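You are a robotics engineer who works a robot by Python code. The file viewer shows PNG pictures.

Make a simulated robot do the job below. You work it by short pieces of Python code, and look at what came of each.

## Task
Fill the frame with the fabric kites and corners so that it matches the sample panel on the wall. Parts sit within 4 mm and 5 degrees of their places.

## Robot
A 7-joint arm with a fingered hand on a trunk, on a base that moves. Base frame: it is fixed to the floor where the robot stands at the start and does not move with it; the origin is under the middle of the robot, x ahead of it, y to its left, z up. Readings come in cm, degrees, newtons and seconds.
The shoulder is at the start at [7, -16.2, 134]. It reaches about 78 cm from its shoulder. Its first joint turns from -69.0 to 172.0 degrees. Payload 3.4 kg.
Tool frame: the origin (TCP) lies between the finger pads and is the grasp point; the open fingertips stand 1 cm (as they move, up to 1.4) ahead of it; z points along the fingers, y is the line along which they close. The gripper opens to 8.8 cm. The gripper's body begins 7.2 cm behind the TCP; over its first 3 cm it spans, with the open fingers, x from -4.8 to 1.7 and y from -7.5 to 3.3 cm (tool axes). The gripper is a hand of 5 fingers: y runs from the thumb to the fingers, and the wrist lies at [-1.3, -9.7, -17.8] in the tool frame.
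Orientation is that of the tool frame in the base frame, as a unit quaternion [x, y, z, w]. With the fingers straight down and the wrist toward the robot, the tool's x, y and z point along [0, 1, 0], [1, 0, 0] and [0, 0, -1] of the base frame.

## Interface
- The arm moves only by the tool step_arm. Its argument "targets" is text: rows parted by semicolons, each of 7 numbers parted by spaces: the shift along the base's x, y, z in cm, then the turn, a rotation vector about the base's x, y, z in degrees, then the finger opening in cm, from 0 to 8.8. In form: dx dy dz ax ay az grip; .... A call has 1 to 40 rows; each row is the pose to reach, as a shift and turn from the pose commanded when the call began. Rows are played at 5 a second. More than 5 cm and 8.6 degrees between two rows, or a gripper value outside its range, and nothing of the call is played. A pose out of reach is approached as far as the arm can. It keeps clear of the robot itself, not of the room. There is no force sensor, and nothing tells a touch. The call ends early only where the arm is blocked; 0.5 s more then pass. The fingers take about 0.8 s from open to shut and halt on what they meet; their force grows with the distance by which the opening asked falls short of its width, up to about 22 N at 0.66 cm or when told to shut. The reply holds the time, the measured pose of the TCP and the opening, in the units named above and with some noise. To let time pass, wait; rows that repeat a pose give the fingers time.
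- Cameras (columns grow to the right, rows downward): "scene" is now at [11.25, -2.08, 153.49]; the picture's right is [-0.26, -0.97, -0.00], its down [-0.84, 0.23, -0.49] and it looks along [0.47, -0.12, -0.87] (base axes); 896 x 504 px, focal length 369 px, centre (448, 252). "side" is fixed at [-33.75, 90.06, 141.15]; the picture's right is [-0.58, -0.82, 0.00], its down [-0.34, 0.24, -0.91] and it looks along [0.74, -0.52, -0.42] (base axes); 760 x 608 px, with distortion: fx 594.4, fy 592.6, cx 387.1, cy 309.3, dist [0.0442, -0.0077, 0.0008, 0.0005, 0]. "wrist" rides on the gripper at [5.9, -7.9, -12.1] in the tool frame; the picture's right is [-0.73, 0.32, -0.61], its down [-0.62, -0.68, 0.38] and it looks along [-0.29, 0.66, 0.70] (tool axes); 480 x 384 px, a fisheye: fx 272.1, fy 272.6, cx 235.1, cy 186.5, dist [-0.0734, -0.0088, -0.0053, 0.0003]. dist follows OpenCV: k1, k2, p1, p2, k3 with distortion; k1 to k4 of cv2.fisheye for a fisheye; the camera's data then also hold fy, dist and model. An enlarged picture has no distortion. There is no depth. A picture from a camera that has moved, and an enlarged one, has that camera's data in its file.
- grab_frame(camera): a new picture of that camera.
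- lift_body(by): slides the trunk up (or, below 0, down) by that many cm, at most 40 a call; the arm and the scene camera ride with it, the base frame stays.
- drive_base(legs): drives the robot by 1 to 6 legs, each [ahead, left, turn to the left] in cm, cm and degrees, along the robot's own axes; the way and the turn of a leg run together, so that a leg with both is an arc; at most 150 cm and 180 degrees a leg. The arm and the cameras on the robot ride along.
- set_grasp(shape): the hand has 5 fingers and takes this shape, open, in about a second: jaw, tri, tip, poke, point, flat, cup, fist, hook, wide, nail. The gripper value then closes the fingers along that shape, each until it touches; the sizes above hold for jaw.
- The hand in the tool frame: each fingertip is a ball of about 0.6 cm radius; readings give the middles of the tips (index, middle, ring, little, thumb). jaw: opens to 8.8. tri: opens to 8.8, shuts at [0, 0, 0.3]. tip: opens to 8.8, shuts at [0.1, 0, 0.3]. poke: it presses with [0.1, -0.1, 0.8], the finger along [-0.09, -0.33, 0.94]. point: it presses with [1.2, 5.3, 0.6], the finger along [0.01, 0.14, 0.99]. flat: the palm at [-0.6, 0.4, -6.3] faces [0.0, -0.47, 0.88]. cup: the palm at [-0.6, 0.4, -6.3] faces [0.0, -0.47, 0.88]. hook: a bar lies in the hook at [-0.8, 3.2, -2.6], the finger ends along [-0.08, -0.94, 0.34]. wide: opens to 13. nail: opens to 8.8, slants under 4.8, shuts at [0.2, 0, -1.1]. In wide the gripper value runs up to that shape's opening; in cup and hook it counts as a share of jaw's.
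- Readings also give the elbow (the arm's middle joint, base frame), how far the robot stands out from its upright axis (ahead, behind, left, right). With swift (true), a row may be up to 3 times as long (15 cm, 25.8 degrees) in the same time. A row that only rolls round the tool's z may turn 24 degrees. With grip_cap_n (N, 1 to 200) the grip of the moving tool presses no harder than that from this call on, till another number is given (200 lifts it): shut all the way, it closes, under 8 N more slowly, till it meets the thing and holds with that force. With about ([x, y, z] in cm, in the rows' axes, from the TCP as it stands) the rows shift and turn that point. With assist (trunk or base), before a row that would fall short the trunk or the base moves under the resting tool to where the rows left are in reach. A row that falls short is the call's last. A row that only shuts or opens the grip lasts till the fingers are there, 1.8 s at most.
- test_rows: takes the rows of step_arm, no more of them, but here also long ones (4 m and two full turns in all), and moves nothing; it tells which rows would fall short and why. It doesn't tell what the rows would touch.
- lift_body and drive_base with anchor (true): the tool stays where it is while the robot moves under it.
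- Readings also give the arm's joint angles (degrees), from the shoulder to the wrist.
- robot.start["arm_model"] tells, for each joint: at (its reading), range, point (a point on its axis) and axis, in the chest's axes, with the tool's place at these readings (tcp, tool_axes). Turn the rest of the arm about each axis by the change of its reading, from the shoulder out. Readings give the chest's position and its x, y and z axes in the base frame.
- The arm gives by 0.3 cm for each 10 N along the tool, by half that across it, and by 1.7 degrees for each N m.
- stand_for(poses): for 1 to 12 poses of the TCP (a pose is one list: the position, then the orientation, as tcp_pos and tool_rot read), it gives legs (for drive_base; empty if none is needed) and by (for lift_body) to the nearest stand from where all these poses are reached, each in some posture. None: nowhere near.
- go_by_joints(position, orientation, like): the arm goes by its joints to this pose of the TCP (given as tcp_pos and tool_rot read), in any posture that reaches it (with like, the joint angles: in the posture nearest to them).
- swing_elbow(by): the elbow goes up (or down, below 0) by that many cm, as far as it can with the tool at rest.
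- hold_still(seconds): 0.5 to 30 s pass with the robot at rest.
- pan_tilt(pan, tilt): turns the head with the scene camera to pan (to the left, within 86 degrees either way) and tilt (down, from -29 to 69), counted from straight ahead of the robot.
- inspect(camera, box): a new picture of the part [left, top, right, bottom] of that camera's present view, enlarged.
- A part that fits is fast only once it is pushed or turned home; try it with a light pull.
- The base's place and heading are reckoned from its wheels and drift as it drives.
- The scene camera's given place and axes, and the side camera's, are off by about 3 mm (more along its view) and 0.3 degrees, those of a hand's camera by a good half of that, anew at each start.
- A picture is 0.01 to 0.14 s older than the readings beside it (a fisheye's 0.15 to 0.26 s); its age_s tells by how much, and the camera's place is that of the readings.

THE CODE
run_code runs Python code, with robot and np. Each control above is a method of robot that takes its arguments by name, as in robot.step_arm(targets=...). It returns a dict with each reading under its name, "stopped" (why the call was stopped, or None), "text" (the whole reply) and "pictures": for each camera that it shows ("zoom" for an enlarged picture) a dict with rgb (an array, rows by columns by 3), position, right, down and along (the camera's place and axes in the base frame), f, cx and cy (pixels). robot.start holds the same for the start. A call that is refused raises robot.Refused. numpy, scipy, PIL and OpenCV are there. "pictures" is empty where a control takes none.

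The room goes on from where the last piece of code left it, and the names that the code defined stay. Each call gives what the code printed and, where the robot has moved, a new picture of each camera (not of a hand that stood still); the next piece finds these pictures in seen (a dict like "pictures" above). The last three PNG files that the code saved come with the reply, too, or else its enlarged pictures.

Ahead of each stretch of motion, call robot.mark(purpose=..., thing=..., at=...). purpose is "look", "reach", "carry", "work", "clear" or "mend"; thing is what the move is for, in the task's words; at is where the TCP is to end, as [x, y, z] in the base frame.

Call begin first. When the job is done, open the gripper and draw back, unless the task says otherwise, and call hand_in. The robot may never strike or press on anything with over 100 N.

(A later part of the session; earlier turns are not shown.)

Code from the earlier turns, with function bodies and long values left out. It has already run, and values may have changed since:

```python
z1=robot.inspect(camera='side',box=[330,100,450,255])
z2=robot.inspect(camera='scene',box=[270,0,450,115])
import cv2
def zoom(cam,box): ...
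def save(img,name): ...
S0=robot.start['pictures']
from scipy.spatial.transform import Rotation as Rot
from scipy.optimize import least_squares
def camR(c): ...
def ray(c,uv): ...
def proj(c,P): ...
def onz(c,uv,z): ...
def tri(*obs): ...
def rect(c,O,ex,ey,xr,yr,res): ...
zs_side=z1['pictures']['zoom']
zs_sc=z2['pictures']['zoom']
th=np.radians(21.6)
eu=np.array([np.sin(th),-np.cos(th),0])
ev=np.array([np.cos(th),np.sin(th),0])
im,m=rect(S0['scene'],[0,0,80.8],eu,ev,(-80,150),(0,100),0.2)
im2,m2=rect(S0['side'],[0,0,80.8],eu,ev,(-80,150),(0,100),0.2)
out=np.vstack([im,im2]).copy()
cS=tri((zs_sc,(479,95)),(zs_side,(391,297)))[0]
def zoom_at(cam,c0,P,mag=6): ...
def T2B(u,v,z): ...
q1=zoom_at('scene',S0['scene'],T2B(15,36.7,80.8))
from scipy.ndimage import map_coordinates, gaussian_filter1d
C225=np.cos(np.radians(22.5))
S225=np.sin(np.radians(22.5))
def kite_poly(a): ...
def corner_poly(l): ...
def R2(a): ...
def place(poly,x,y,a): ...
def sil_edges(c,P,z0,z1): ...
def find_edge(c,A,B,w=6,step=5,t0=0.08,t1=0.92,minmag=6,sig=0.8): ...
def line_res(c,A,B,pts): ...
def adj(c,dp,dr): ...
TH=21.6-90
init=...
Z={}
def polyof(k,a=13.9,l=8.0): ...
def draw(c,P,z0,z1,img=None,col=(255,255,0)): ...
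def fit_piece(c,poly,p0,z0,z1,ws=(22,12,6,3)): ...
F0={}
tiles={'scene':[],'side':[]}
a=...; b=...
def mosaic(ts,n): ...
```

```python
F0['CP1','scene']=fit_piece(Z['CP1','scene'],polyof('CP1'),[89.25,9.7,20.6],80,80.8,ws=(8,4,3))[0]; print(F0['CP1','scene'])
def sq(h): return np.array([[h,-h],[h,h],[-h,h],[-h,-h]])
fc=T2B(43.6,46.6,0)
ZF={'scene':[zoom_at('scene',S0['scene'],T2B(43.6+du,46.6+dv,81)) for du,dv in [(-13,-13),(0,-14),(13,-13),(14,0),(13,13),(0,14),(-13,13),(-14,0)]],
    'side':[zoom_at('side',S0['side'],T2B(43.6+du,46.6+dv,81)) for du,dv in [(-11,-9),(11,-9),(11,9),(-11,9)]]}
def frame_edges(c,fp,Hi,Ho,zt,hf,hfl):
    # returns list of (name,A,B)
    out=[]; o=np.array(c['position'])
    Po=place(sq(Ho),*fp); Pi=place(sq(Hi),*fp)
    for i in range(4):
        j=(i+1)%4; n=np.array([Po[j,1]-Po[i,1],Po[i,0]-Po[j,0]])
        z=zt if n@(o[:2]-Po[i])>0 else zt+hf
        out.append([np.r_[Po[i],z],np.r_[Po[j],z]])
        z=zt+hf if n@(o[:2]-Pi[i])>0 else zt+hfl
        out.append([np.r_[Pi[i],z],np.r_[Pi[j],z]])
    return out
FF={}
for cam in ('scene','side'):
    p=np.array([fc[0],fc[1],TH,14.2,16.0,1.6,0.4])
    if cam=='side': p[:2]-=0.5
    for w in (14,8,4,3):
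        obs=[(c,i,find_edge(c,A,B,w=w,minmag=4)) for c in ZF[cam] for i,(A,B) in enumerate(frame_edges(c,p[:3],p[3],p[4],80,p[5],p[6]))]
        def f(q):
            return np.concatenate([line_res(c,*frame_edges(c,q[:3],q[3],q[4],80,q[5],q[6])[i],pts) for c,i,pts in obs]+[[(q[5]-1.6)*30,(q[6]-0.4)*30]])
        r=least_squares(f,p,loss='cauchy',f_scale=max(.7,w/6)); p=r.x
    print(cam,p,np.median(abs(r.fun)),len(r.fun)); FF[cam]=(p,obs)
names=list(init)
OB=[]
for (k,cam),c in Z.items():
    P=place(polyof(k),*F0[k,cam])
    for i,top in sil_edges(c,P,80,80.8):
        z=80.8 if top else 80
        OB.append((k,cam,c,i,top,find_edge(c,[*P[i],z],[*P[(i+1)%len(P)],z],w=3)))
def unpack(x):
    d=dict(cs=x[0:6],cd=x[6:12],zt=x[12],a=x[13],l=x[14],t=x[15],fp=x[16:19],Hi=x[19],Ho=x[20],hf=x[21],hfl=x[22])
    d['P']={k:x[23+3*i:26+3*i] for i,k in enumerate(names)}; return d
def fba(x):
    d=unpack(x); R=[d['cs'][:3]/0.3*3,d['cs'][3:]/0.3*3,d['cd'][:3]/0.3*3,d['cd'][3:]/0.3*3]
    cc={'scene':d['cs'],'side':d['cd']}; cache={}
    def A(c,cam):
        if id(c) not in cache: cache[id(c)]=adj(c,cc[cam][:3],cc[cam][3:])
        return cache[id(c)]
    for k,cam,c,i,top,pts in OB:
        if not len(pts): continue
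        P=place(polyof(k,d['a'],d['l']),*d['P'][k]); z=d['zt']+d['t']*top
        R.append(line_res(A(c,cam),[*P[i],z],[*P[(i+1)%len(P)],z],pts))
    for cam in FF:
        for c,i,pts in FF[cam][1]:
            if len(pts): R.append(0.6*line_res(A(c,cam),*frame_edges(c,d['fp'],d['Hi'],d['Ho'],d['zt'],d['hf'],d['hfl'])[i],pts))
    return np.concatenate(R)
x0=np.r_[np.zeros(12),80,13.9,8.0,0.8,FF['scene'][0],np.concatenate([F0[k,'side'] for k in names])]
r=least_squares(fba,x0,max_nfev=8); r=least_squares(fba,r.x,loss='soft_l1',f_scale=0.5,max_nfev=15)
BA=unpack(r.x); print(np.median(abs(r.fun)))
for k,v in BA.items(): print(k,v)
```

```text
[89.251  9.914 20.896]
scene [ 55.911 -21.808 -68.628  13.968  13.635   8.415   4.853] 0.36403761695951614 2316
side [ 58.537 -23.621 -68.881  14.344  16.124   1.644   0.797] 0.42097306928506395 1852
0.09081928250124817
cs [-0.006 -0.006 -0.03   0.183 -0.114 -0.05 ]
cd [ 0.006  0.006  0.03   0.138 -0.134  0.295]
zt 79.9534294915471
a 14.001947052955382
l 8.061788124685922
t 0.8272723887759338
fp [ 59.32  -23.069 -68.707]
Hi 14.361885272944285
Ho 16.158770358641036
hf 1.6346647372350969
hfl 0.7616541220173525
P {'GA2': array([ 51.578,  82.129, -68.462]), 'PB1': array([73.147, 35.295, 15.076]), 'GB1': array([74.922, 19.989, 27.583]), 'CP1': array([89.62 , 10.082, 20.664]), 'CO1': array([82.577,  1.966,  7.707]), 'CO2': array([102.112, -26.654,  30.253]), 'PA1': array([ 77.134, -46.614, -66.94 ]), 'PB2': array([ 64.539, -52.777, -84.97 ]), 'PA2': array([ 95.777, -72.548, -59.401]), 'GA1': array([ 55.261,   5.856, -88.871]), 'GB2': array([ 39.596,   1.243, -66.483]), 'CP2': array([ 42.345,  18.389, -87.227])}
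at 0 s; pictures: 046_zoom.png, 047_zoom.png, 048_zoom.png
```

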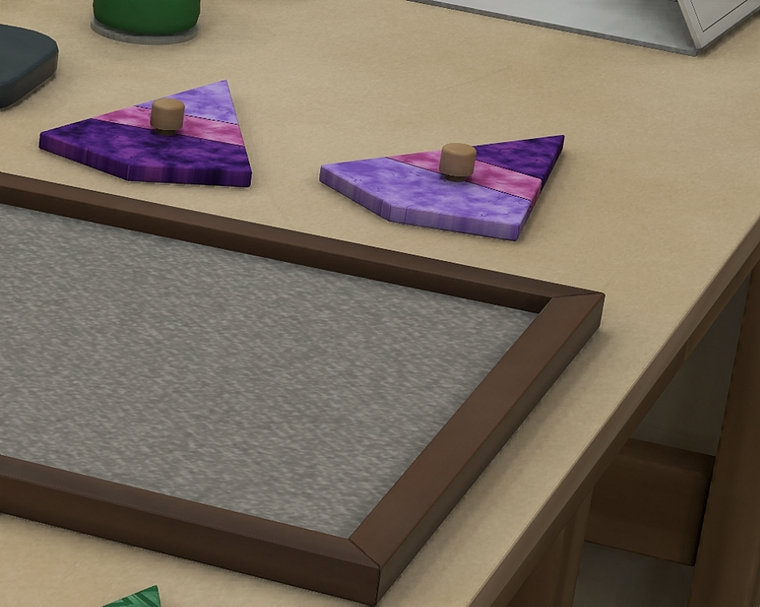

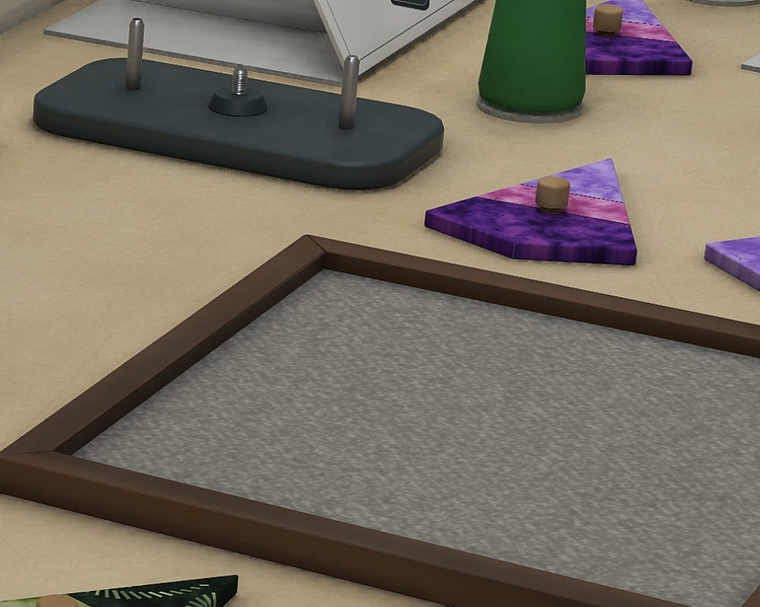

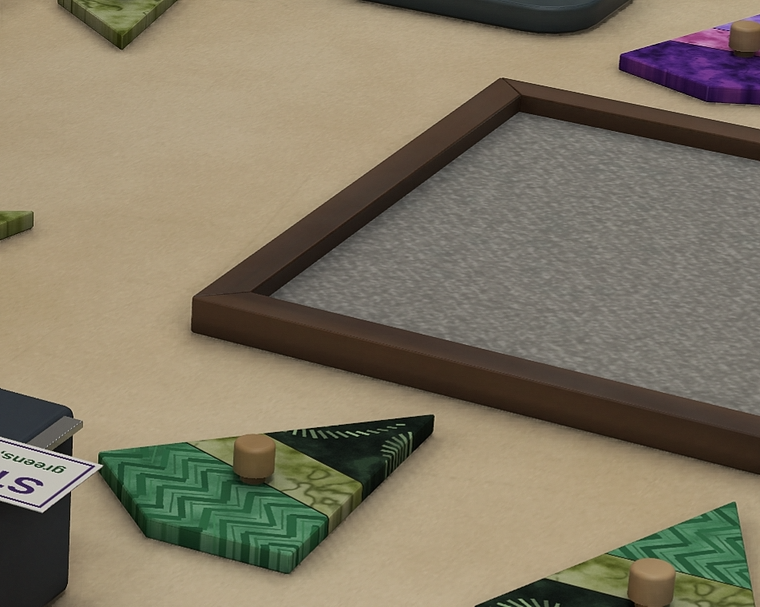

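```python
cc={'scene':BA['cs'],'side':BA['cd']}
p=np.r_[BA['fp'],14.3,16.15,1.6,0.6]
ZFa={cam:[adj(c,cc[cam][:3],cc[cam][3:]) for c in ZF[cam]] for cam in ZF}
for w in (6,4,3):
    obs={cam:[(c0,c,i,find_edge(c,A,B,w=w,minmag=4)) for c0,c in zip(ZF[cam],ZFa[cam]) for i,(A,B) in enumerate(frame_edges(c,p[:3],p[3],p[4],BA['zt'],p[5],p[6]))] for cam in ZF}
    def f(q): return np.concatenate([line_res(c,*frame_edges(c,q[:3],q[3],q[4],BA['zt'],q[5],q[6])[i],pts) for cam in obs for c0,c,i,pts in obs[cam]])
    r=least_squares(f,p,loss='cauchy',f_scale=.7); p=r.x
    print(p,np.median(abs(r.fun)))
for cam in obs: FF[cam]=(p,[(c0,i,pts) for c0,c,i,pts in obs[cam]])
x1=np.r_[BA['cs'],BA['cd'],BA['zt'],BA['a'],BA['l'],BA['t'],p,np.concatenate([BA['P'][k] for k in names])]
r=least_squares(fba,x1,loss='soft_l1',f_scale=0.5,max_nfev=15)
BA=unpack(r.x); print(np.median(abs(r.fun)))
for k,v in BA.items(): print(k,v)
cc={'scene':BA['cs'],'side':BA['cd']}
for cam in FF:
    for i in range(8):
        e=np.concatenate([line_res(adj(c,cc[cam][:3],cc[cam][3:]),*frame_edges(c,BA['fp'],BA['Hi'],BA['Ho'],BA['zt'],BA['hf'],BA['hfl'])[i],pts) for c,j,pts in FF[cam][1] if j==i])
        print(cam,i,len(e),np.percentile(e,[25,50,75]) if len(e) else '')
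ims=[]
for cam,j in (('scene',4),('side',2)):
    c=adj(ZF[cam][j],cc[cam][:3],cc[cam][3:])
    im=draw(c,place(sq(BA['Hi']),*BA['fp']),BA['zt']+BA['hfl'],BA['zt']+BA['hf']); ims.append(im)
save(mosaic(ims,2),'a.png'); save(ZF['scene'][4]['rgb'],'b.png')
```

```text
[ 59.319 -23.068 -68.706  14.362  16.16    1.635   0.762] 0.10274291635989874
[ 59.319 -23.068 -68.705  14.362  16.16    1.635   0.762] 0.1019177201992673
[ 59.319 -23.068 -68.706  14.362  16.16    1.635   0.762] 0.10212352975463754
0.08486840014808084
cs [-0.006 -0.007 -0.036  0.191 -0.117 -0.046]
cd [ 0.006  0.007  0.036  0.14  -0.133  0.297]
zt 79.958919327541
a 14.000981063279607
l 8.061273061954882
t 0.8269587775300377
fp [ 59.314 -23.051 -68.706]
Hi 14.36041300555521
Ho 16.156640723236485
hf 1.6350870604193253
hfl 0.7611796239393968
P {'GA2': array([ 51.577,  82.136, -68.462]), 'PB1': array([73.143, 35.306, 15.08 ]), 'GB1': array([74.918, 20.001, 27.586]), 'CP1': array([89.613, 10.096, 20.662]), 'CO1': array([82.571,  1.98 ,  7.705]), 'CO2': array([102.102, -26.634,  30.253]), 'PA1': array([ 77.126, -46.592, -66.942]), 'PB2': array([ 64.534, -52.754, -84.971]), 'PA2': array([ 95.764, -72.516, -59.399]), 'GA1': array([ 55.257,   5.868, -88.871]), 'GB2': array([ 39.594,   1.253, -66.482]), 'CP2': array([ 42.343,  18.399, -87.223])}
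scene 0 318 [-0.038  0.056  0.119]
scene 1 296 [-0.075 -0.026  0.034]
scene 2 339 [-0.123 -0.101 -0.079]
scene 3 334 [-0.081 -0.046 -0.018]
scene 4 280 [0.105 0.131 0.157]
scene 5 284 [-0.217 -0.072  0.205]
scene 6 302 [0.022 0.054 0.086]
scene 7 324 [-0.067 -0.022  0.025]
side 0 330 [0.104 0.147 0.239]
side 1 322 [-0.006  0.049  0.132]
side 2 137 [0.108 0.142 0.187]
side 3 133 [-0.102 -0.044 -0.012]
side 4 342 [-0.404 -0.25  -0.065]
side 5 360 [0.02  0.171 0.297]
side 6 122 [-0.41  -0.351 -0.283]
side 7 110 [-0.126 -0.026  0.05 ]
at 0 s; pictures: a.png, b.png
```

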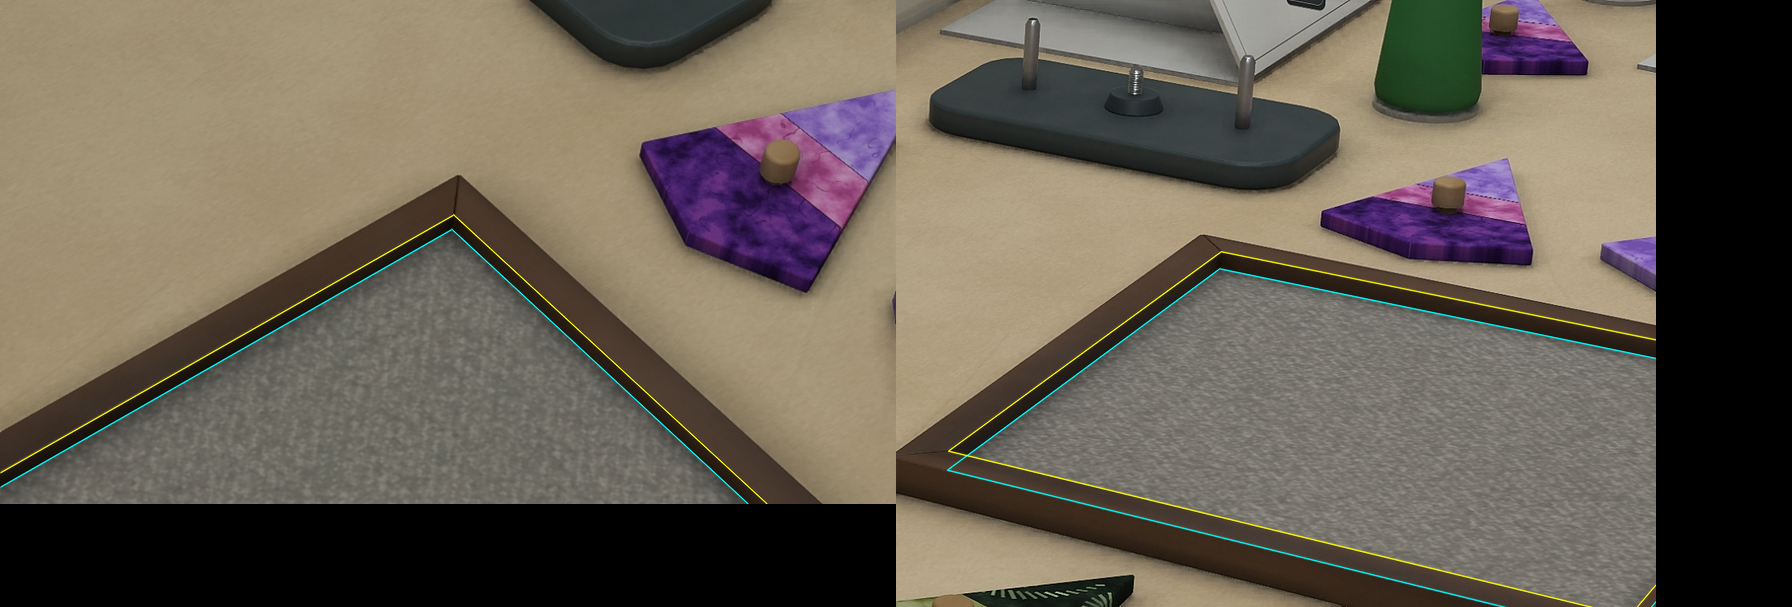

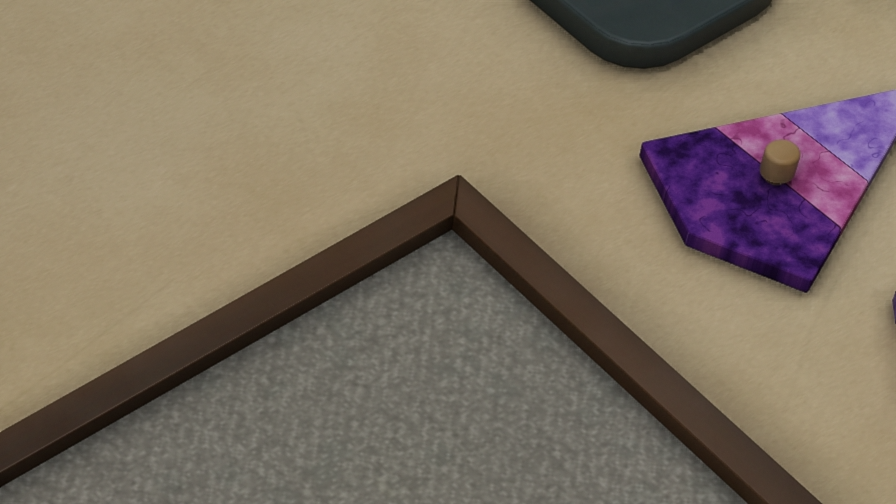

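```python
sd=adj(S0['side'],cc['side'][:3],cc['side'][3:]); sc=adj(S0['scene'],cc['scene'][:3],cc['scene'][3:])
FANG=BA['fp'][2]; th=np.radians(FANG+90)
eu=np.array([np.sin(th),-np.cos(th),0]); ev=np.array([np.cos(th),np.sin(th),0])
def B2T(P): P=np.atleast_2d(P); return np.c_[P[:,:2]@eu[:2],P[:,:2]@ev[:2],P[:,2] if P.shape[1]>2 else np.zeros(len(P))]
print('frame',B2T(BA['fp'][:2]))
for k,p in BA['P'].items(): print(k,B2T(p[:2])[0,:2],round((p[2]-FANG+180)%360-180,1))
print('feet side',B2T(onz(sd,[(588,479),(632,392)],0)))
print('feet scene',B2T(onz(sc,[(414,399),(546,295),(645,221)],0)))
print('edge',B2T(onz(sc,[(250,474),(500,290),(793,82)],80)))
g1=zoom('side',[430,300,760,608]); g2=zoom('scene',[340,200,720,440]); g3=zoom('side',[0,440,260,608])
```

```text
frame [[43.017 46.894  0.   ]]
GA2 [-57.799  77.883] 0.2
PB1 [-6.334 80.971] 83.8
GB1 [ 8.571 77.066] 96.3
CP1 [23.137 87.162] 89.4
CO1 [28.141 77.653] 76.4
CO2 [61.894 85.459] 99.0
PA1 [71.419 54.941] 1.8
PB2 [72.588 40.97 ] -16.3
PA2 [102.342  62.892] 9.3
GA1 [14.599 53.616] -20.2
GB2 [13.211 37.346] 2.2
CP2 [-1.766 46.134] -18.5
feet side [[ 78.191  34.312   0.   ]
 [143.751  35.127   0.   ]]
feet scene [[  6.373  34.18    0.   ]
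 [ 78.08   35.358   0.   ]
 [145.239  34.926   0.   ]]
edge [[-23.128  28.103  80.   ]
 [ 33.37   28.724  80.   ]
 [149.361  28.092  80.   ]]
at 0 s; pictures: 049_zoom.png, 050_zoom.png, 051_zoom.png
```

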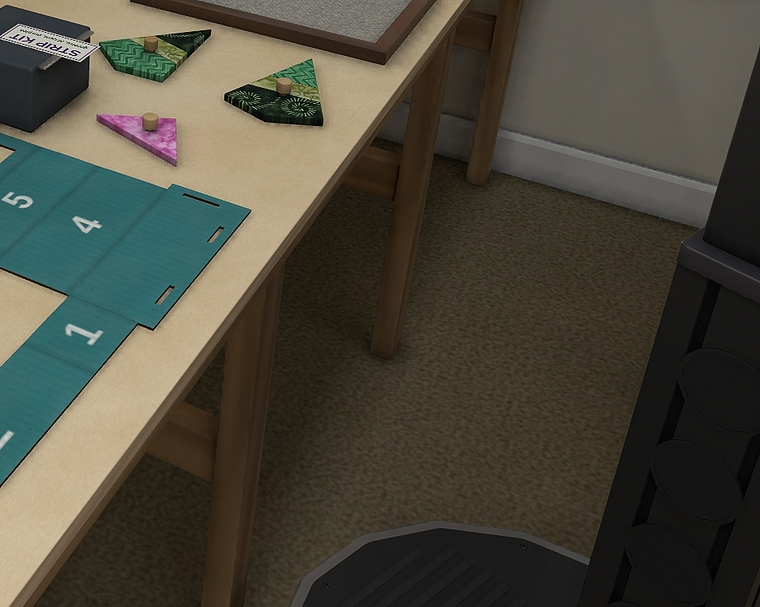

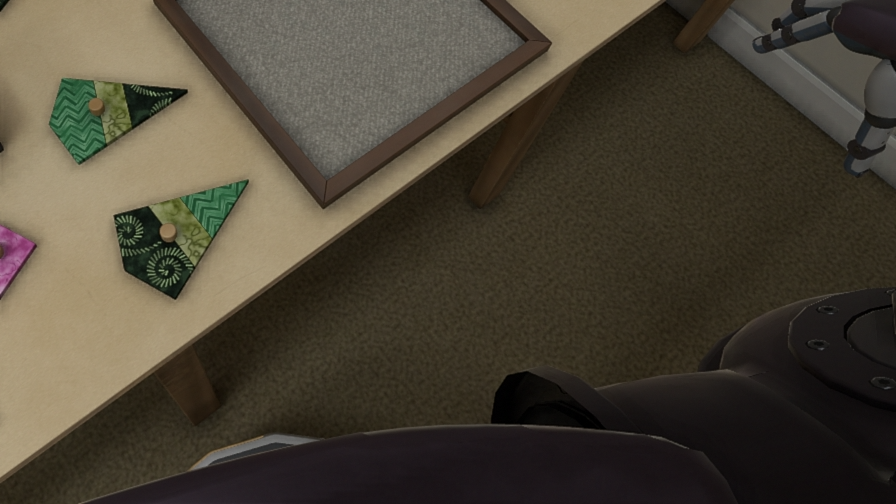

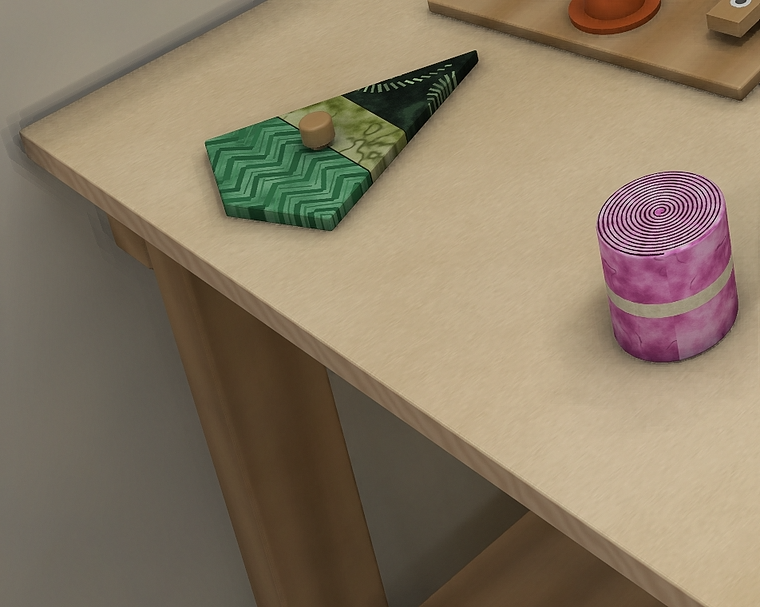

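```python
AM=robot.start['arm_model']
JA=np.array(AM['at']); JP=np.array(AM['point']); JX=np.array(AM['axis']); JX/=np.linalg.norm(JX,axis=1,keepdims=True); JR=np.array(AM['range'])
TCP0=np.array(AM['tcp']); TA0=np.array(AM['tool_axes']).T
def rod(k,a):
    K=np.array([[0,-k[2],k[1]],[k[2],0,-k[0]],[-k[1],k[0],0]]); return np.eye(3)+np.sin(a)*K+(1-np.cos(a))*K@K
def fk(q,full=False):
    R=np.eye(3); t=np.zeros(3); ps=[];ax=[]
    for i in range(7):
        ps.append(R@JP[i]+t); ax.append(R@JX[i])
        Ri=rod(JX[i],np.radians(q[i]-JA[i])); t=t+R@(JP[i]-Ri@JP[i]); R=R@Ri
    p=R@TCP0+t; Rt=R@TA0
    return (p,Rt,np.array(ps),np.array(ax)) if full else (p,Rt)
print(fk(np.zeros(7),True))
# column front
d=ray(g1,[(680,250),(600,520)]); o=np.array(g1['position'])
for y in (5,8,10,12): print(y,[o+di*(y-o[1])/di[1] for di in d])
for rows in ["0 0 0 0 0 90 8.8","0 0 0 0 0 -90 8.8","0 0 0 0 0 90 8.8;0 0 0 0 0 170 8.8","0 0 0 0 0 -90 8.8;0 0 0 0 0 -170 8.8","15 30 -25 0 0 0 4;15 30 -25 0 0 90 4;15 30 -25 0 0 170 4","15 30 -25 0 0 0 4;15 30 -25 0 0 -90 4;15 30 -25 0 0 -170 4"]:
    r=robot.test_rows(targets=rows); print(rows,'->',r['text'],list(r.keys()))
```

```text
(array([  4.054, -14.769, -76.994]), array([[-0.   ,  0.798, -0.603],
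       [ 1.   , -0.001, -0.002],
       [-0.002, -0.603, -0.798]]), array([[  7.07 ,  -9.18 ,   0.02 ],
       [  7.072, -15.83 ,   0.039],
       [  7.061, -15.856,  -9.23 ],
       [  9.904, -15.907, -30.857],
       [  7.05 , -15.934, -39.205],
       [  7.037, -15.979, -56.957],
       [  7.033, -15.99 , -62.463]]), array([[ 0.   , -1.   ,  0.002],
       [-1.   ,  0.   ,  0.001],
       [-0.001, -0.003, -1.   ],
       [-0.   , -1.   ,  0.003],
       [-0.001, -0.002, -1.   ],
       [ 0.   , -1.   ,  0.002],
       [-0.001, -0.002, -1.   ]]))
5 [array([-3.568,  5.   , 87.395]), array([-3.572,  5.   , 59.227])]
8 [array([-4.632,  8.   , 89.291]), array([-4.636,  8.   , 62.116])]
10 [array([-5.342, 10.   , 90.555]), array([-5.346, 10.   , 64.042])]
12 [array([-6.052, 12.   , 91.819]), array([-6.056, 12.   , 65.969])]
0 0 0 0 0 90 8.8 -> every row is in reach
fingertips at the last pose, as now bent (base frame): [[26.4, -39.1, 107.4], [27.8, -38.9, 107.3], [29.2, -38.9, 107.6], [30.5, -39.1, 109.2], [26.9, -48.9, 107.5]] ['stopped', 'text', 'every row is in reach', 'fingertips at the last pose, as now bent (base frame)', 'pictures']
0 0 0 0 0 -90 8.8 -> every row is in reach
fingertips at the last pose, as now bent (base frame): [[27.4, -48.8, 107.4], [26.0, -49.0, 107.3], [24.6, -49.0, 107.6], [23.3, -48.8, 109.2], [26.9, -38.9, 107.5]] ['stopped', 'text', 'every row is in reach', 'fingertips at the last pose, as now bent (base frame)', 'pictures']
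0 0 0 0 0 90 8.8;0 0 0 0 0 170 8.8 -> would fall short: row 2 (row 2: joint 5, 7 at its end (1 is at the shoulder); short by 0.2 cm and 67.0 degrees; another posture of the arm reaches the last pose; with assist the robot looks for a place from which the rows are in reach)
fingertips at the last pose, as now bent (base frame): [[22.0, -43.6, 107.4], [22.1, -42.2, 107.3], [22.4, -40.8, 107.6], [22.8, -39.6, 109.2], [31.8, -44.8, 107.5]] ['stopped', 'text', 'would fall short', 'fingertips at the last pose, as now bent (base frame)', 'pictures']
0 0 0 0 0 -90 8.8;0 0 0 0 0 -170 8.8 -> every row is in reach
fingertips at the last pose, as now bent (base frame): [[22.2, -45.3, 107.4], [21.8, -43.9, 107.3], [21.6, -42.6, 107.6], [21.5, -41.2, 109.2], [31.8, -43.1, 107.5]] ['stopped', 'text', 'every row is in reach', 'fingertips at the last pose, as now bent (base frame)', 'pictures']
15 30 -25 0 0 0 4;15 30 -25 0 0 90 4;15 30 -25 0 0 170 4 -> would fall short: row 1, 2, 3 (row 1: joint 3, 5 at its end (1 is at the shoulder); short by 26.7 cm and 0.0 degrees; another posture of the arm reaches the last pose; with assist the robot looks for a place from which the rows are in reach)
fingertips at the last pose, as now bent (base frame): [[37.0, -13.6, 82.4], [37.1, -12.2, 82.3], [37.4, -10.8, 82.6], [37.8, -9.6, 84.2], [46.8, -14.8, 82.5]] ['stopped', 'text', 'would fall short', 'fingertips at the last pose, as now bent (base frame)', 'pictures']
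15 30 -25 0 0 0 4;15 30 -25 0 0 -90 4;15 30 -25 0 0 -170 4 -> would fall short: row 1, 2, 3 (row 1: joint 3, 5 at its end (1 is at the shoulder); short by 26.7 cm and 0.0 degrees; another posture of the arm reaches the last pose; with assist the robot looks for a place from which the rows are in reach)
fingertips at the last pose, as now bent (base frame): [[37.2, -15.3, 82.4], [36.8, -13.9, 82.3], [36.6, -12.6, 82.6], [36.5, -11.2, 84.2], [46.8, -13.1, 82.5]] ['stopped', 'text', 'would fall short', 'fingertips at the last pose, as now bent (base frame)', 'pictures']
at 0 s; pictures: scene, wrist, side
```

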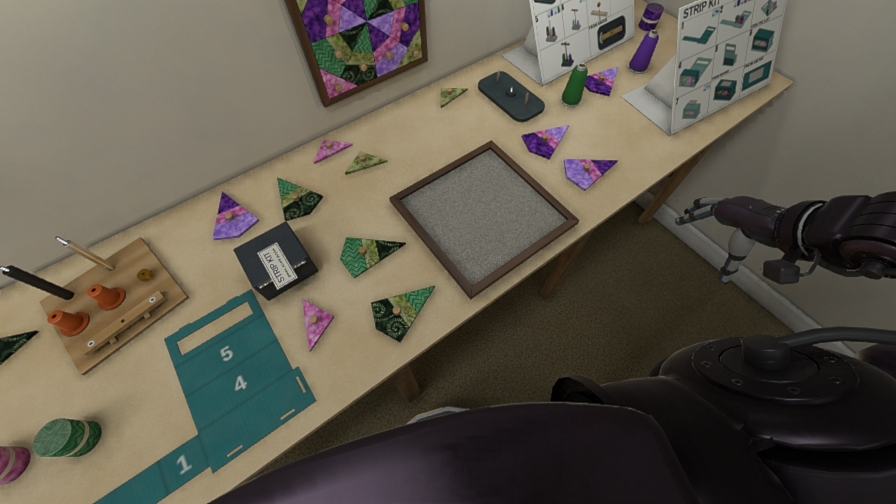

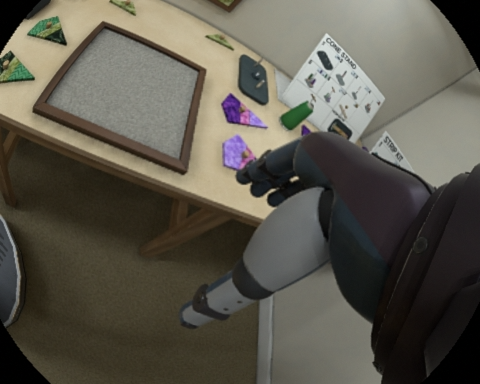

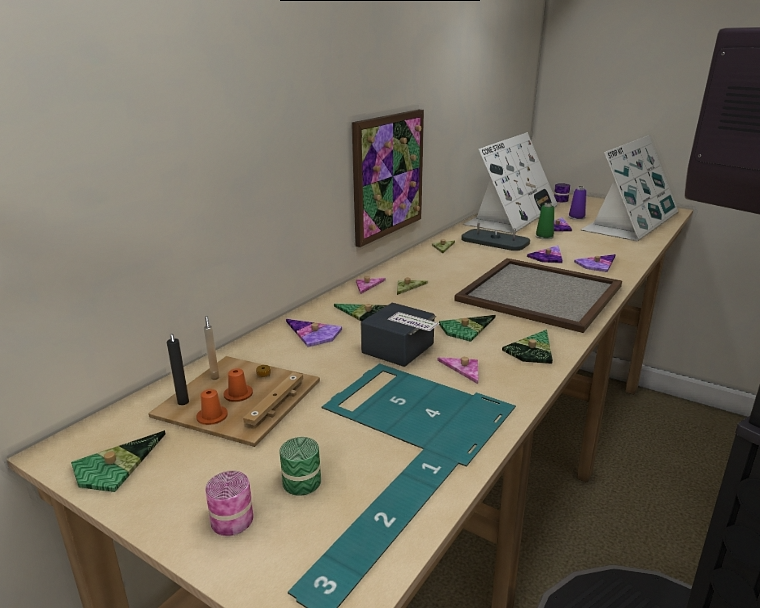

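```python
def Rz(a): a=np.radians(a); return np.array([[np.cos(a),-np.sin(a),0],[np.sin(a),np.cos(a),0],[0,0,1]])
RD=np.array([[0,1,0],[1,0,0],[0,0,-1]],float).T
def Ryaw(psi): return Rz(psi)@RD      # psi: direction of tool y, from the frame's x axis
JM=JR.mean(1); JH=(JR[:,1]-JR[:,0])/2
def ik(p,R,q0,it=40,null=0.3):
    q=np.array(q0,float)
    for n in range(it):
        pc,Rc,ps,ax=fk(q,True)
        e=np.r_[p-pc,20*Rot.from_matrix(R@Rc.T).as_rotvec()]
        J=np.vstack([np.cross(ax,pc-ps).T,20*ax.T])
        Ji=J.T@np.linalg.inv(J@J.T+np.eye(6)*1.0)
        dq=Ji@e
        if null:
            s=(q-JM)/JH; g=-s**5/np.radians(JH)
            nv=np.linalg.svd(J)[2][-1]; dq+=null*nv*np.clip(nv@g,-0.3,0.3)*(n<it-4)
        m=np.abs(dq).max(); dq*=min(1,0.3/max(m,1e-9))
        q=np.clip(q+np.degrees(dq),JR[:,0],JR[:,1])
    pc,Rc=fk(q); err=np.linalg.norm(p-pc)+20*np.linalg.norm(Rot.from_matrix(R@Rc.T).as_rotvec())
    return q,err
def margin(q): return np.minimum(q-JR[:,0],JR[:,1]-q).min()
import time
t=time.time()
for pos in [(42,-16,-45),(35,0,-45),(45,15,-40),(55,-16,-35),(40,-40,-45)]:
    p=np.array(pos,float); q0,e=ik(p,Ryaw(0),[20,30,0,70,0,-30,0],80)
    print(pos,q0.round(),round(e,2))
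    for sgn in (1,-1):
        q=q0.copy()
        for psi in range(0,200,10):
            q,e=ik(p,Ryaw(sgn*psi),q,15)
            if psi%30==0 or e>0.2: print('   ',sgn*psi,q.round(),round(e,2),'elbow',fk(q,True)[2][3].round())
            if e>0.2: break
print(time.time()-t)
```

```text
(42, -16, -45) [ -1.  28. -23. 111.   6. -65.  33.] 0.0
    0 [ -1.  29. -25. 111.   6. -65.  35.] 0.0 elbow [  9. -30. -27.]
    30 [ 11.  47. -42. 106.  33. -46.  14.] 0.0 elbow [ 14. -37. -22.]
    60 [ 29.  53. -60.  96.  73. -38. -32.] 0.0 elbow [ 18. -39. -17.]
    90 [ 39.  48. -67.  84.  97. -53. -75.] 0.0 elbow [ 22. -37. -17.]
    120 [  54.   41.  -87.   71.  111.  -66. -105.] 0.0 elbow [ 28. -34. -14.]
    150 [  67.   31. -109.   62.  120.  -74. -130.] 0.0 elbow [ 32. -30. -12.]
    180 [  73.   22. -123.   60.  119.  -79. -151.] 0.0 elbow [ 35. -25. -10.]
    0 [ -1.  29. -25. 111.   6. -65.  35.] 0.0 elbow [  9. -30. -27.]
    -30 [ -4.   3. -10. 109. -21. -76.  41.] 0.0 elbow [  7. -17. -31.]
    -60 [  0. -18.   3. 102. -48. -78.  54.] 0.0 elbow [ 10.  -6. -29.]
    -80 [  7. -23.   9.  95. -61. -81.  69.] 3.42 elbow [ 13.  -4. -28.]
(35, 0, -45) [-14.  -3. -29. 114. -26. -70.  27.] 0.0
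    0 [-14.  -3. -29. 114. -26. -70.  27.] 0.0 elbow [  2. -13. -30.]
    30 [ -4.  16. -37. 116.   3. -66.  12.] 0.0 elbow [  7. -23. -30.]
    60 [ 17.  33. -58. 111.  33. -55.  -1.] 0.0 elbow [ 17. -31. -26.]
    90 [ 37.  36. -76. 102.  65. -48. -34.] 0.0 elbow [ 24. -32. -21.]
    120 [ 50.  30. -89.  91.  91. -55. -71.] 0.0 elbow [ 29. -29. -18.]
    150 [  62.   20. -104.   80.  107.  -64. -100.] 0.0 elbow [ 33. -24. -15.]
    180 [  70.    9. -118.   72.  115.  -72. -125.] 0.0 elbow [ 36. -18. -12.]
    0 [-14.  -3. -29. 114. -26. -70.  27.] 0.0 elbow [  2. -13. -30.]
    -30 [-16. -17. -27. 107. -50. -75.  51.] 0.0 elbow [  2.  -6. -29.]
    -50 [-13. -23. -24. 101. -61. -81.  68.] 0.95 elbow [  3.  -3. -28.]
(45, 15, -40) [ 17. -18. -43.  83. -27. -80.  44.] 0.0
    0 [ 17. -18. -43.  83. -27. -80.  44.] 0.0 elbow [ 17.  -5. -27.]
    30 [ 30.  -1. -58.  88.   6. -72.  32.] 0.0 elbow [ 24. -13. -26.]
    60 [ 49.   9. -79.  84.  41. -52.  14.] 0.0 elbow [ 31. -18. -20.]
    90 [ 58.   7. -86.  71.  80. -47. -34.] 0.0 elbow [ 33. -17. -16.]
    120 [ 62.  -3. -88.  49. 105. -63. -80.] 0.0 elbow [ 34. -11. -14.]
    150 [  65.  -23.  -92.    2.  112.  -81. -126.] 7.05 elbow [ 32.  -1. -12.]
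    0 [ 17. -18. -43.  83. -27. -80.  44.] 0.0 elbow [ 17.  -5. -27.]
    -10 [ 15. -23. -40.  79. -36. -81.  51.] 0.4 elbow [ 16.  -2. -26.]
(55, -16, -35) [ 52.  44. -71.  98.  32. -63.  59.] 0.0
    0 [ 56.  45. -75.  98.  33. -62.  61.] 0.0 elbow [ 27. -36. -13.]
    30 [ 62.  49. -83.  91.  59. -41.  20.] 0.0 elbow [ 27. -37. -10.]
    60 [ 62.  45. -79.  77.  97. -46. -40.] 0.0 elbow [ 28. -36. -11.]
    90 [ 67.  36. -81.  56. 115. -67. -83.] 0.0 elbow [ 32. -32. -10.]
    120 [  74.   18. -100.   22.  131.  -81. -122.] 5.63 elbow [ 36. -23.  -9.]
    0 [ 56.  45. -75.  98.  33. -62.  61.] 0.0 elbow [ 27. -36. -13.]
    -30 [  74.   37. -102.   95.   36.  -76.  104.] 0.0 elbow [ 32. -32.  -8.]
    -60 [  92.   20. -131.   85.   65.  -74.  137.] 0.0 elbow [ 37. -25.  -1.]
    -90 [  93.    9. -140.   67.   92.  -77.  148.] 0.0 elbow [ 38. -19.  -0.]
    -110 [  90.    4. -144.   52.  109.  -81.  152.] 0.84 elbow [ 38. -16.  -2.]
(40, -40, -45) [-14.  53.  -3.  92.  49. -38.   5.] 0.0
    0 [-13.  53.  -3.  92.  49. -38.   5.] 0.0 elbow [  5. -41. -19.]
    30 [ -3.  61. -16.  79.  94. -39. -52.] 0.0 elbow [  9. -42. -16.]
    60 [ 14.  58. -27.  62. 107. -61. -90.] 0.0 elbow [ 14. -42. -16.]
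    90 [  40.   55.  -62.   42.  119.  -77. -122.] 0.0 elbow [ 21. -40. -14.]
    100 [  48.   52.  -75.   35.  123.  -81. -133.] 0.27 elbow [ 23. -39. -14.]
    0 [-13.  53.  -3.  92.  49. -38.   5.] 0.0 elbow [  5. -41. -19.]
    -30 [-12.  41.   2.  99.  17. -56.  42.] 0.0 elbow [  5. -36. -23.]
    -60 [ -4.  30.   3.  98.  -2. -77.  65.] 0.0 elbow [  8. -32. -27.]
    -70 [ -0.  20.  10.  97. -12. -81.  63.] 0.54 elbow [ 10. -27. -29.]
0.8055646419525146
at 0 s; pictures: none, as the robot has not moved
```

```python
SH=np.array([7.07,-15.83,0.04]); RT0=fk(np.zeros(7))[1]; WT=RT0.T@(fk(np.zeros(7),True)[2][5]-fk(np.zeros(7))[0])
EL0=np.array([2.84,0,-30.9]); FO0=np.array([-2.87,0,-26.1])
def Ry_(a):  # about -y
    c,s=np.cos(a),np.sin(a); R=np.zeros(np.shape(a)+(3,3)); R[...,0,0]=c;R[...,0,2]=-s;R[...,2,0]=s;R[...,2,2]=c;R[...,1,1]=1; return R
_q4=np.radians(np.linspace(12,150,600)); _d=np.linalg.norm(EL0+Ry_(_q4)@FO0,axis=1)
SW=np.radians(np.arange(-180,180,6.))
def ik_all(p,R):
    # p (N,3), R (N,3,3) in chest axes -> q (N,S,7), elbow (N,S,3), ok (N,)
    W=p+R@WT-SH; d=np.linalg.norm(W,axis=1); ok=(d<_d[0])&(d>_d[-1])
    q4=np.interp(-d,-_d,_q4); R4=Ry_(q4); w0=EL0+R4@FO0; w0/=np.linalg.norm(w0,axis=1,keepdims=True)
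    y0=np.broadcast_to([0,1.,0],w0.shape); A=np.stack([w0,y0,np.cross(w0,y0)],-1)
    w=W/d[:,None]; a=np.array([0,1.,0])-w*w[:,1:2]; a/=np.linalg.norm(a,axis=1,keepdims=True); b=np.cross(w,a)
    y=a[:,None]*np.cos(SW)[None,:,None]+b[:,None]*np.sin(SW)[None,:,None]; ww=np.broadcast_to(w[:,None],y.shape)
    Rs=np.stack([ww,y,np.cross(ww,y)],-1)@A.transpose(0,2,1)[:,None]
    # Rs=Ry(-q1)Rx(-q2)Rz(-q3)
    q2=np.arcsin(np.clip(Rs[...,1,2],-1,1)); q1=-np.arctan2(Rs[...,0,2],Rs[...,2,2]); q3=-np.arctan2(Rs[...,1,0],Rs[...,1,1])
    Rw=(Rs@R4[:,None]).transpose(0,1,3,2)@(R@RT0.T)[:,None]
    # Rw=Rz(-q5)Ry(-q6)Rz(-q7), branch q6<0
    q6=-np.arccos(np.clip(Rw[...,2,2],-1,1)); q5=-np.arctan2(Rw[...,1,2],Rw[...,0,2]); q7=-np.arctan2(Rw[...,2,1],-Rw[...,2,0])
    q=np.degrees(np.stack([q1,q2,q3,np.broadcast_to(q4[:,None],q1.shape),q5,q6,q7],-1))
    return q,SH+Rs@EL0,ok
def best_margin(p,R,ret=False):
    q,el,ok=ik_all(p,R)
    m=np.minimum(q-JR[:,0],JR[:,1]-q); m[...,3]=np.minimum(q[...,3]-20,144-q[...,3]); m=m.min(-1)
    clear=np.maximum(-16-el[...,1],el[...,0]-24)   # elbow off the chest
    m=np.minimum(m,10+clear*3); m[~ok]=-50
    if ret: j=m.argmax(1); return m.max(1),q[np.arange(len(q)),j],el[np.arange(len(q)),j]
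    return m.max(1)
m,q,el=best_margin(np.array([[42,-16,-45.]]),Ryaw(60)[None],True); print(m,q,fk(q[0]))
FC=B2T(BA['fp'][:2])[0,:2]
PT={k:np.r_[B2T(p[:2])[0,:2],(p[2]-FANG+180)%360-180] for k,p in BA['P'].items()}
RK=9.62; RC=16.35
def slot(kind,phi):
    r=RC if kind[0]=='C' else RK
    return np.r_[FC+r*np.array([np.cos(np.radians(phi)),np.sin(np.radians(phi))]),phi if kind[0]=='C' else phi+180]
SL={'GA':(22.5,202.5),'GB':(67.5,247.5),'PB':(112.5,292.5),'PA':(157.5,337.5),'CP':(45,225),'CO':(135,315)}
PS=np.arange(-90,210,5.)
def ranges(st,uv,z):
    # st=(u,v,heading left of +v,chest z); psi measured left of +v
    u,v,h,zs=st; d=np.array(uv[:2])-[u,v]; d=R2(-(90+h))@d
    p=np.tile([d[0],d[1],z-zs],(len(PS),1)); R=np.array([Ryaw(a-h) for a in PS])
    return best_margin(p,R)
def show(st,mm=6):
    print('stand',st)
    def s(m): 
        g=PS[m>=mm]; return '%4d..%4d'%(g.min(),g.max()) if len(g) else '    --    '
    print('  picks',' '.join('%s[%s]'%(k,s(np.minimum(ranges(st,p,82),ranges(st,p,90)))) for k,p in PT.items()))
    print('  slots',' '.join('%s%d[%s]'%(k,ph,s(np.minimum(ranges(st,slot(k,ph),83),ranges(st,slot(k,ph),88)))) for k in SL for ph in SL[k]))
for st in [(0,0,-21,134),(0,6,0,122),(10,6,10,122),(28,12,15,122),(38,14,15,122),(38,18,15,122),(38,18,15,134),(45,18,0,122),(-27,16,20,118),(-33,18,30,118)]: show(st)
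```

```text
[47.644] [[ 48.84   55.83  -90.     96.356  77.426 -24.45  -24.693]] (array([ 41.939, -16.052, -45.01 ]), array([[-0.867,  0.499, -0.002],
       [ 0.499,  0.867, -0.001],
       [ 0.001, -0.002, -1.   ]]))
stand (0, 0, -21, 134)
  picks GA2[    --    ] PB1[    --    ] GB1[    --    ] CP1[    --    ] CO1[    --    ] CO2[    --    ] PA1[    --    ] PB2[    --    ] PA2[    --    ] GA1[ -40..  30] GB2[ -30.. 145] CP2[ -25..  75]
  slots GA22[    --    ] GA202[ -90..  55] GB67[    --    ] GB247[ -90..  60] PB112[    --    ] PB292[ -90..  30] PA157[ -70..  15] PA337[ -70.. -25] CP45[    --    ] CP225[ -90.. 120] CO135[    --    ] CO315[ -90..   0]
stand (0, 6, 0, 122)
  picks GA2[    --    ] PB1[    --    ] GB1[    --    ] CP1[    --    ] CO1[    --    ] CO2[    --    ] PA1[    --    ] PB2[    --    ] PA2[    --    ] GA1[ -55.. 145] GB2[  65.. 205] CP2[  -5.. 185]
  slots GA22[ -90..  35] GA202[ -50.. 205] GB67[ -90..  40] GB247[ -90.. 205] PB112[ -90..  70] PB292[ -90.. 205] PA157[ -65.. 205] PA337[ -90.. 205] CP45[ -85.. -10] CP225[   0.. 195] CO135[ -85..  85] CO315[ -90.. 205]
stand (10, 6, 10, 122)
  picks GA2[    --    ] PB1[    --    ] GB1[    --    ] CP1[    --    ] CO1[ -10.. -10] CO2[    --    ] PA1[ -75.. -40] PB2[ -90..   0] PA2[    --    ] GA1[ -35.. 160] GB2[  85.. 205] CP2[ -20.. 185]
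  slots GA22[ -90.. 205] GA202[   0.. 205] GB67[ -90.. 205] GB247[   0.. 205] PB112[ -90.. 205] PB292[ -90.. 205] PA157[ -35.. 205] PA337[ -90.. 205] CP45[ -90..  40] CP225[  50.. 195] CO135[ -65.. 120] CO315[ -90.. 205]
stand (28, 12, 15, 122)
  picks GA2[    --    ] PB1[    --    ] GB1[    --    ] CP1[    --    ] CO1[ -50..  65] CO2[    --    ] PA1[ -90.. 205] PB2[ -90.. 205] PA2[    --    ] GA1[ -45.. 185] GB2[  55.. 205] CP2[  20.. 150]
  slots GA22[ -10.. 205] GA202[  85.. 205] GB67[ -20.. 205] GB247[ 110.. 205] PB112[  -5.. 185] PB292[  80.. 195] PA157[  40.. 205] PA337[  30.. 205] CP45[ -90.. 205] CP225[ 135.. 205] CO135[ -15.. 175] CO315[  40.. 205]
stand (38, 14, 15, 122)
  picks GA2[    --    ] PB1[    --    ] GB1[    --    ] CP1[    --    ] CO1[ -35..  65] CO2[ -35..   0] PA1[ -90.. 205] PB2[  -5.. 205] PA2[    --    ] GA1[  -5.. 160] GB2[  50.. 190] CP2[    --    ]
  slots GA22[  40.. 200] GA202[ -90.. 205] GB67[   5.. 205] GB247[ -90.. 205] PB112[  10.. 205] PB292[ 135.. 205] PA157[  30.. 205] PA337[  80.. 205] CP45[ -15.. 205] CP225[ 125.. 205] CO135[ -15.. 180] CO315[ 145.. 170]
stand (38, 18, 15, 122)
  picks GA2[    --    ] PB1[    --    ] GB1[    --    ] CP1[    --    ] CO1[ -55..  90] CO2[ -70..  35] PA1[ -90.. 205] PB2[   0.. 205] PA2[ -85.. -45] GA1[  10.. 175] GB2[  65.. 190] CP2[    --    ]
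  slots GA22[  65.. 205] GA202[ -90.. 205] GB67[  45.. 205] GB247[ -90.. 205] PB112[  40.. 205] PB292[    --    ] PA157[ -80.. 205] PA337[ 110.. 205] CP45[   5.. 195] CP225[ 140.. 205] CO135[   5.. 205] CO315[    --    ]
stand (38, 18, 15, 134)
  picks GA2[    --    ] PB1[    --    ] GB1[    --    ] CP1[    --    ] CO1[  -5..  40] CO2[    --    ] PA1[ -90.. 205] PB2[ -90.. 205] PA2[    --    ] GA1[   5.. 135] GB2[  55.. 175] CP2[    --    ]
  slots GA22[ -35.. 205] GA202[  -5.. 205] GB67[ -20.. 205] GB247[ -20.. 205] PB112[ -10.. 205] PB292[ -35.. 205] PA157[   0.. 205] PA337[ -40.. 205] CP45[ -35.. 205] CP225[   0.. 205] CO135[   0.. 190] CO315[ -55.. 205]
stand (45, 18, 0, 122)
  picks GA2[    --    ] PB1[    --    ] GB1[    --    ] CP1[    --    ] CO1[  25..  30] CO2[ -35..  20] PA1[ -25.. 180] PB2[  50.. 170] PA2[ -90..   5] GA1[  55..  90] GB2[    --    ] CP2[    --    ]
  slots GA22[  55.. 205] GA202[  45.. 205] GB67[   5.. 205] GB247[ 105.. 205] PB112[ -15.. 200] PB292[ 125.. 205] PA157[  15.. 195] PA337[ 100.. 205] CP45[  -5.. 195] CP225[  70.. 200] CO135[  -5.. 160] CO315[ 165.. 205]
stand (-27, 16, 20, 118)
  picks GA2[    --    ] PB1[ -90..  70] GB1[ -90..  50] CP1[    --    ] CO1[    --    ] CO2[    --    ] PA1[    --    ] PB2[    --    ] PA2[    --    ] GA1[ -90.. 205] GB2[ -25.. 205] CP2[  50.. 205]
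  slots GA22[    --    ] GA202[ -90.. 205] GB67[    --    ] GB247[ -90.. 205] PB112[ -90.. -25] PB292[ -90.. -55] PA157[ -90.. 205] PA337[    --    ] CP45[    --    ] CP225[ -90.. 205] CO135[ -90..  15] CO315[    --    ]
stand (-33, 18, 30, 118)
  picks GA2[ -30..  90] PB1[ -90..  70] GB1[ -90..  35] CP1[    --    ] CO1[    --    ] CO2[    --    ] PA1[    --    ] PB2[    --    ] PA2[    --    ] GA1[ -90.. 205] GB2[ -90.. 205] CP2[  10.. 205]
  slots GA22[    --    ] GA202[ -90.. -25] GB67[    --    ] GB247[ -90.. -65] PB112[    --    ] PB292[    --    ] PA157[ -90.. -30] PA337[    --    ] CP45[    --    ] CP225[ -90.. 205] CO135[ -90.. -25] CO315[    --    ]
at 0 s; pictures: none, as the robot has not moved
```

```python
def wrap(a): return (a+180)%360-180
def task_margin(st,k,ph,st2=None,lo=-90,hi=205):
    s=slot(k,ph); rot=wrap(s[2]-PT[k][2]); st2=st2 or st
    a=np.minimum(ranges(st,PT[k],82),ranges(st,PT[k],90)); b=np.minimum(ranges(st2,s,83),ranges(st2,s,90))
    m=np.minimum(a,np.interp(PS+rot,PS,b,left=-50,right=-50)); m[(PS<lo)|(PS>hi)]=-50
    j=m.argmax(); return round(m[j],1),PS[j],round(PS[j]+rot)
res=[]
for u in (-5,0,5,10,15):
  for h in (-10,0,10,20):
    for zs in (118,124,130,134):
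        st=(u,5,h,zs); ms=[task_margin(st,*t) for t in (('CP2',225),('GB2',67.5),('GA1',22.5))]
        res.append((min(m[0] for m in ms),st,ms))
res.sort(key=lambda x:-x[0])
for r_ in res[:14]: print(r_)
# knob
c=adj(Z['GA2','side'],cc['side'][:3],cc['side'][3:]); im=c['rgb'].copy(); p=BA['P']['GA2']
def circ(x,y,r,z,n=40): t=np.linspace(0,2*np.pi,n,endpoint=False); return np.c_[x+r*np.cos(t),y+r*np.sin(t),np.full(n,z)]
for r_,z in ((0.8,2.43),(0.8,1.2),(0.5,0.83)):
    cv2.polylines(im,[np.round(proj(c,circ(p[0],p[1],r_,BA['zt']+z))*16).astype(np.int32)],True,(255,0,0),1,cv2.LINE_AA,4)
uv=proj(c,[p[0],p[1],81.6])[0].astype(int)
save(np.hstack([cv2.resize(x[uv[1]-70:uv[1]+70,uv[0]-70:uv[0]+70],None,fx=4,fy=4,interpolation=cv2.INTER_CUBIC) for x in (im,c['rgb'])]),'a.png')
A_=lambda c,cam: adj(c,cc[cam][:3],cc[cam][3:])
for nm,a,b in [('black peg',(5,268),(173,335)),('wood peg',(57,237),(207,317)),('green cone',(582,67),(548,203)),('box far corner',(286,222),(393,303)),('box near',(269,296),(404,336)),('card1 foot',(543,86),(514,230)),('card2 foot',(671,134),(639,239)),('card1 foot2',(634,38),(556,205))]:
    P,e=tri((sc,a),(sd,b)); print(nm,B2T(P)[0],e)
```

```text
(np.float64(25.8), (0, 5, 10, 134), [(np.float64(25.8), np.float64(125.0), 9), (np.float64(28.7), np.float64(85.0), -30), (np.float64(32.5), np.float64(85.0), -52)])
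(np.float64(24.5), (0, 5, 0, 134), [(np.float64(27.0), np.float64(125.0), 9), (np.float64(24.5), np.float64(70.0), -45), (np.float64(28.0), np.float64(80.0), -57)])
(np.float64(23.9), (0, 5, 20, 134), [(np.float64(23.9), np.float64(120.0), 4), (np.float64(28.6), np.float64(90.0), -25), (np.float64(33.2), np.float64(80.0), -57)])
(np.float64(23.9), (5, 5, 10, 134), [(np.float64(23.9), np.float64(140.0), 24), (np.float64(33.8), np.float64(110.0), -5), (np.float64(38.4), np.float64(85.0), -52)])
(np.float64(23.3), (-5, 5, 10, 130), [(np.float64(23.3), np.float64(115.0), -1), (np.float64(25.4), np.float64(80.0), -35), (np.float64(28.1), np.float64(80.0), -57)])
(np.float64(22.8), (-5, 5, 0, 130), [(np.float64(28.0), np.float64(130.0), 14), (np.float64(22.8), np.float64(70.0), -45), (np.float64(24.3), np.float64(85.0), -52)])
(np.float64(22.8), (0, 5, 0, 130), [(np.float64(22.8), np.float64(140.0), 24), (np.float64(31.3), np.float64(100.0), -15), (np.float64(37.2), np.float64(85.0), -52)])
(np.float64(22.2), (-5, 5, -10, 124), [(np.float64(22.2), np.float64(130.0), 14), (np.float64(28.2), np.float64(90.0), -25), (np.float64(32.6), np.float64(80.0), -57)])
(np.float64(22.0), (-5, 5, 0, 124), [(np.float64(22.0), np.float64(140.0), 24), (np.float64(27.7), np.float64(105.0), -10), (np.float64(36.4), np.float64(80.0), -57)])
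(np.float64(21.9), (5, 5, 20, 134), [(np.float64(21.9), np.float64(130.0), 14), (np.float64(32.0), np.float64(115.0), 0), (np.float64(44.3), np.float64(85.0), -52)])
(np.float64(21.7), (0, 5, -10, 130), [(np.float64(21.7), np.float64(125.0), 9), (np.float64(29.5), np.float64(80.0), -35), (np.float64(31.3), np.float64(80.0), -57)])
(np.float64(21.4), (-5, 5, 20, 130), [(np.float64(21.5), np.float64(100.0), -16), (np.float64(21.4), np.float64(80.0), -35), (np.float64(27.9), np.float64(75.0), -62)])
(np.float64(21.1), (0, 5, 10, 130), [(np.float64(21.1), np.float64(145.0), 29), (np.float64(29.6), np.float64(110.0), -5), (np.float64(39.4), np.float64(80.0), -57)])
(np.float64(21.1), (5, 5, 0, 134), [(np.float64(21.1), np.float64(125.0), 9), (np.float64(34.8), np.float64(95.0), -20), (np.float64(32.6), np.float64(80.0), -57)])
black peg [-41.152  81.753  94.328] [0.147 0.147]
wood peg [-32.469  83.55   93.961] [0.067 0.067]
green cone [88.691 62.364 91.262] [0.213 0.213]
box far corner [ 3.855 66.489 87.229] [0.025 0.025]
box near [-6.752 55.431 85.602] [1.631 1.631]
card1 foot [86.175 71.733 81.228] [0.413 0.413]
card2 foot [100.558  35.943  80.73 ] [0.088 0.088]
card1 foot2 [128.986  72.38   80.011] [0.342 0.342]
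at 0 s; pictures: a.png
```

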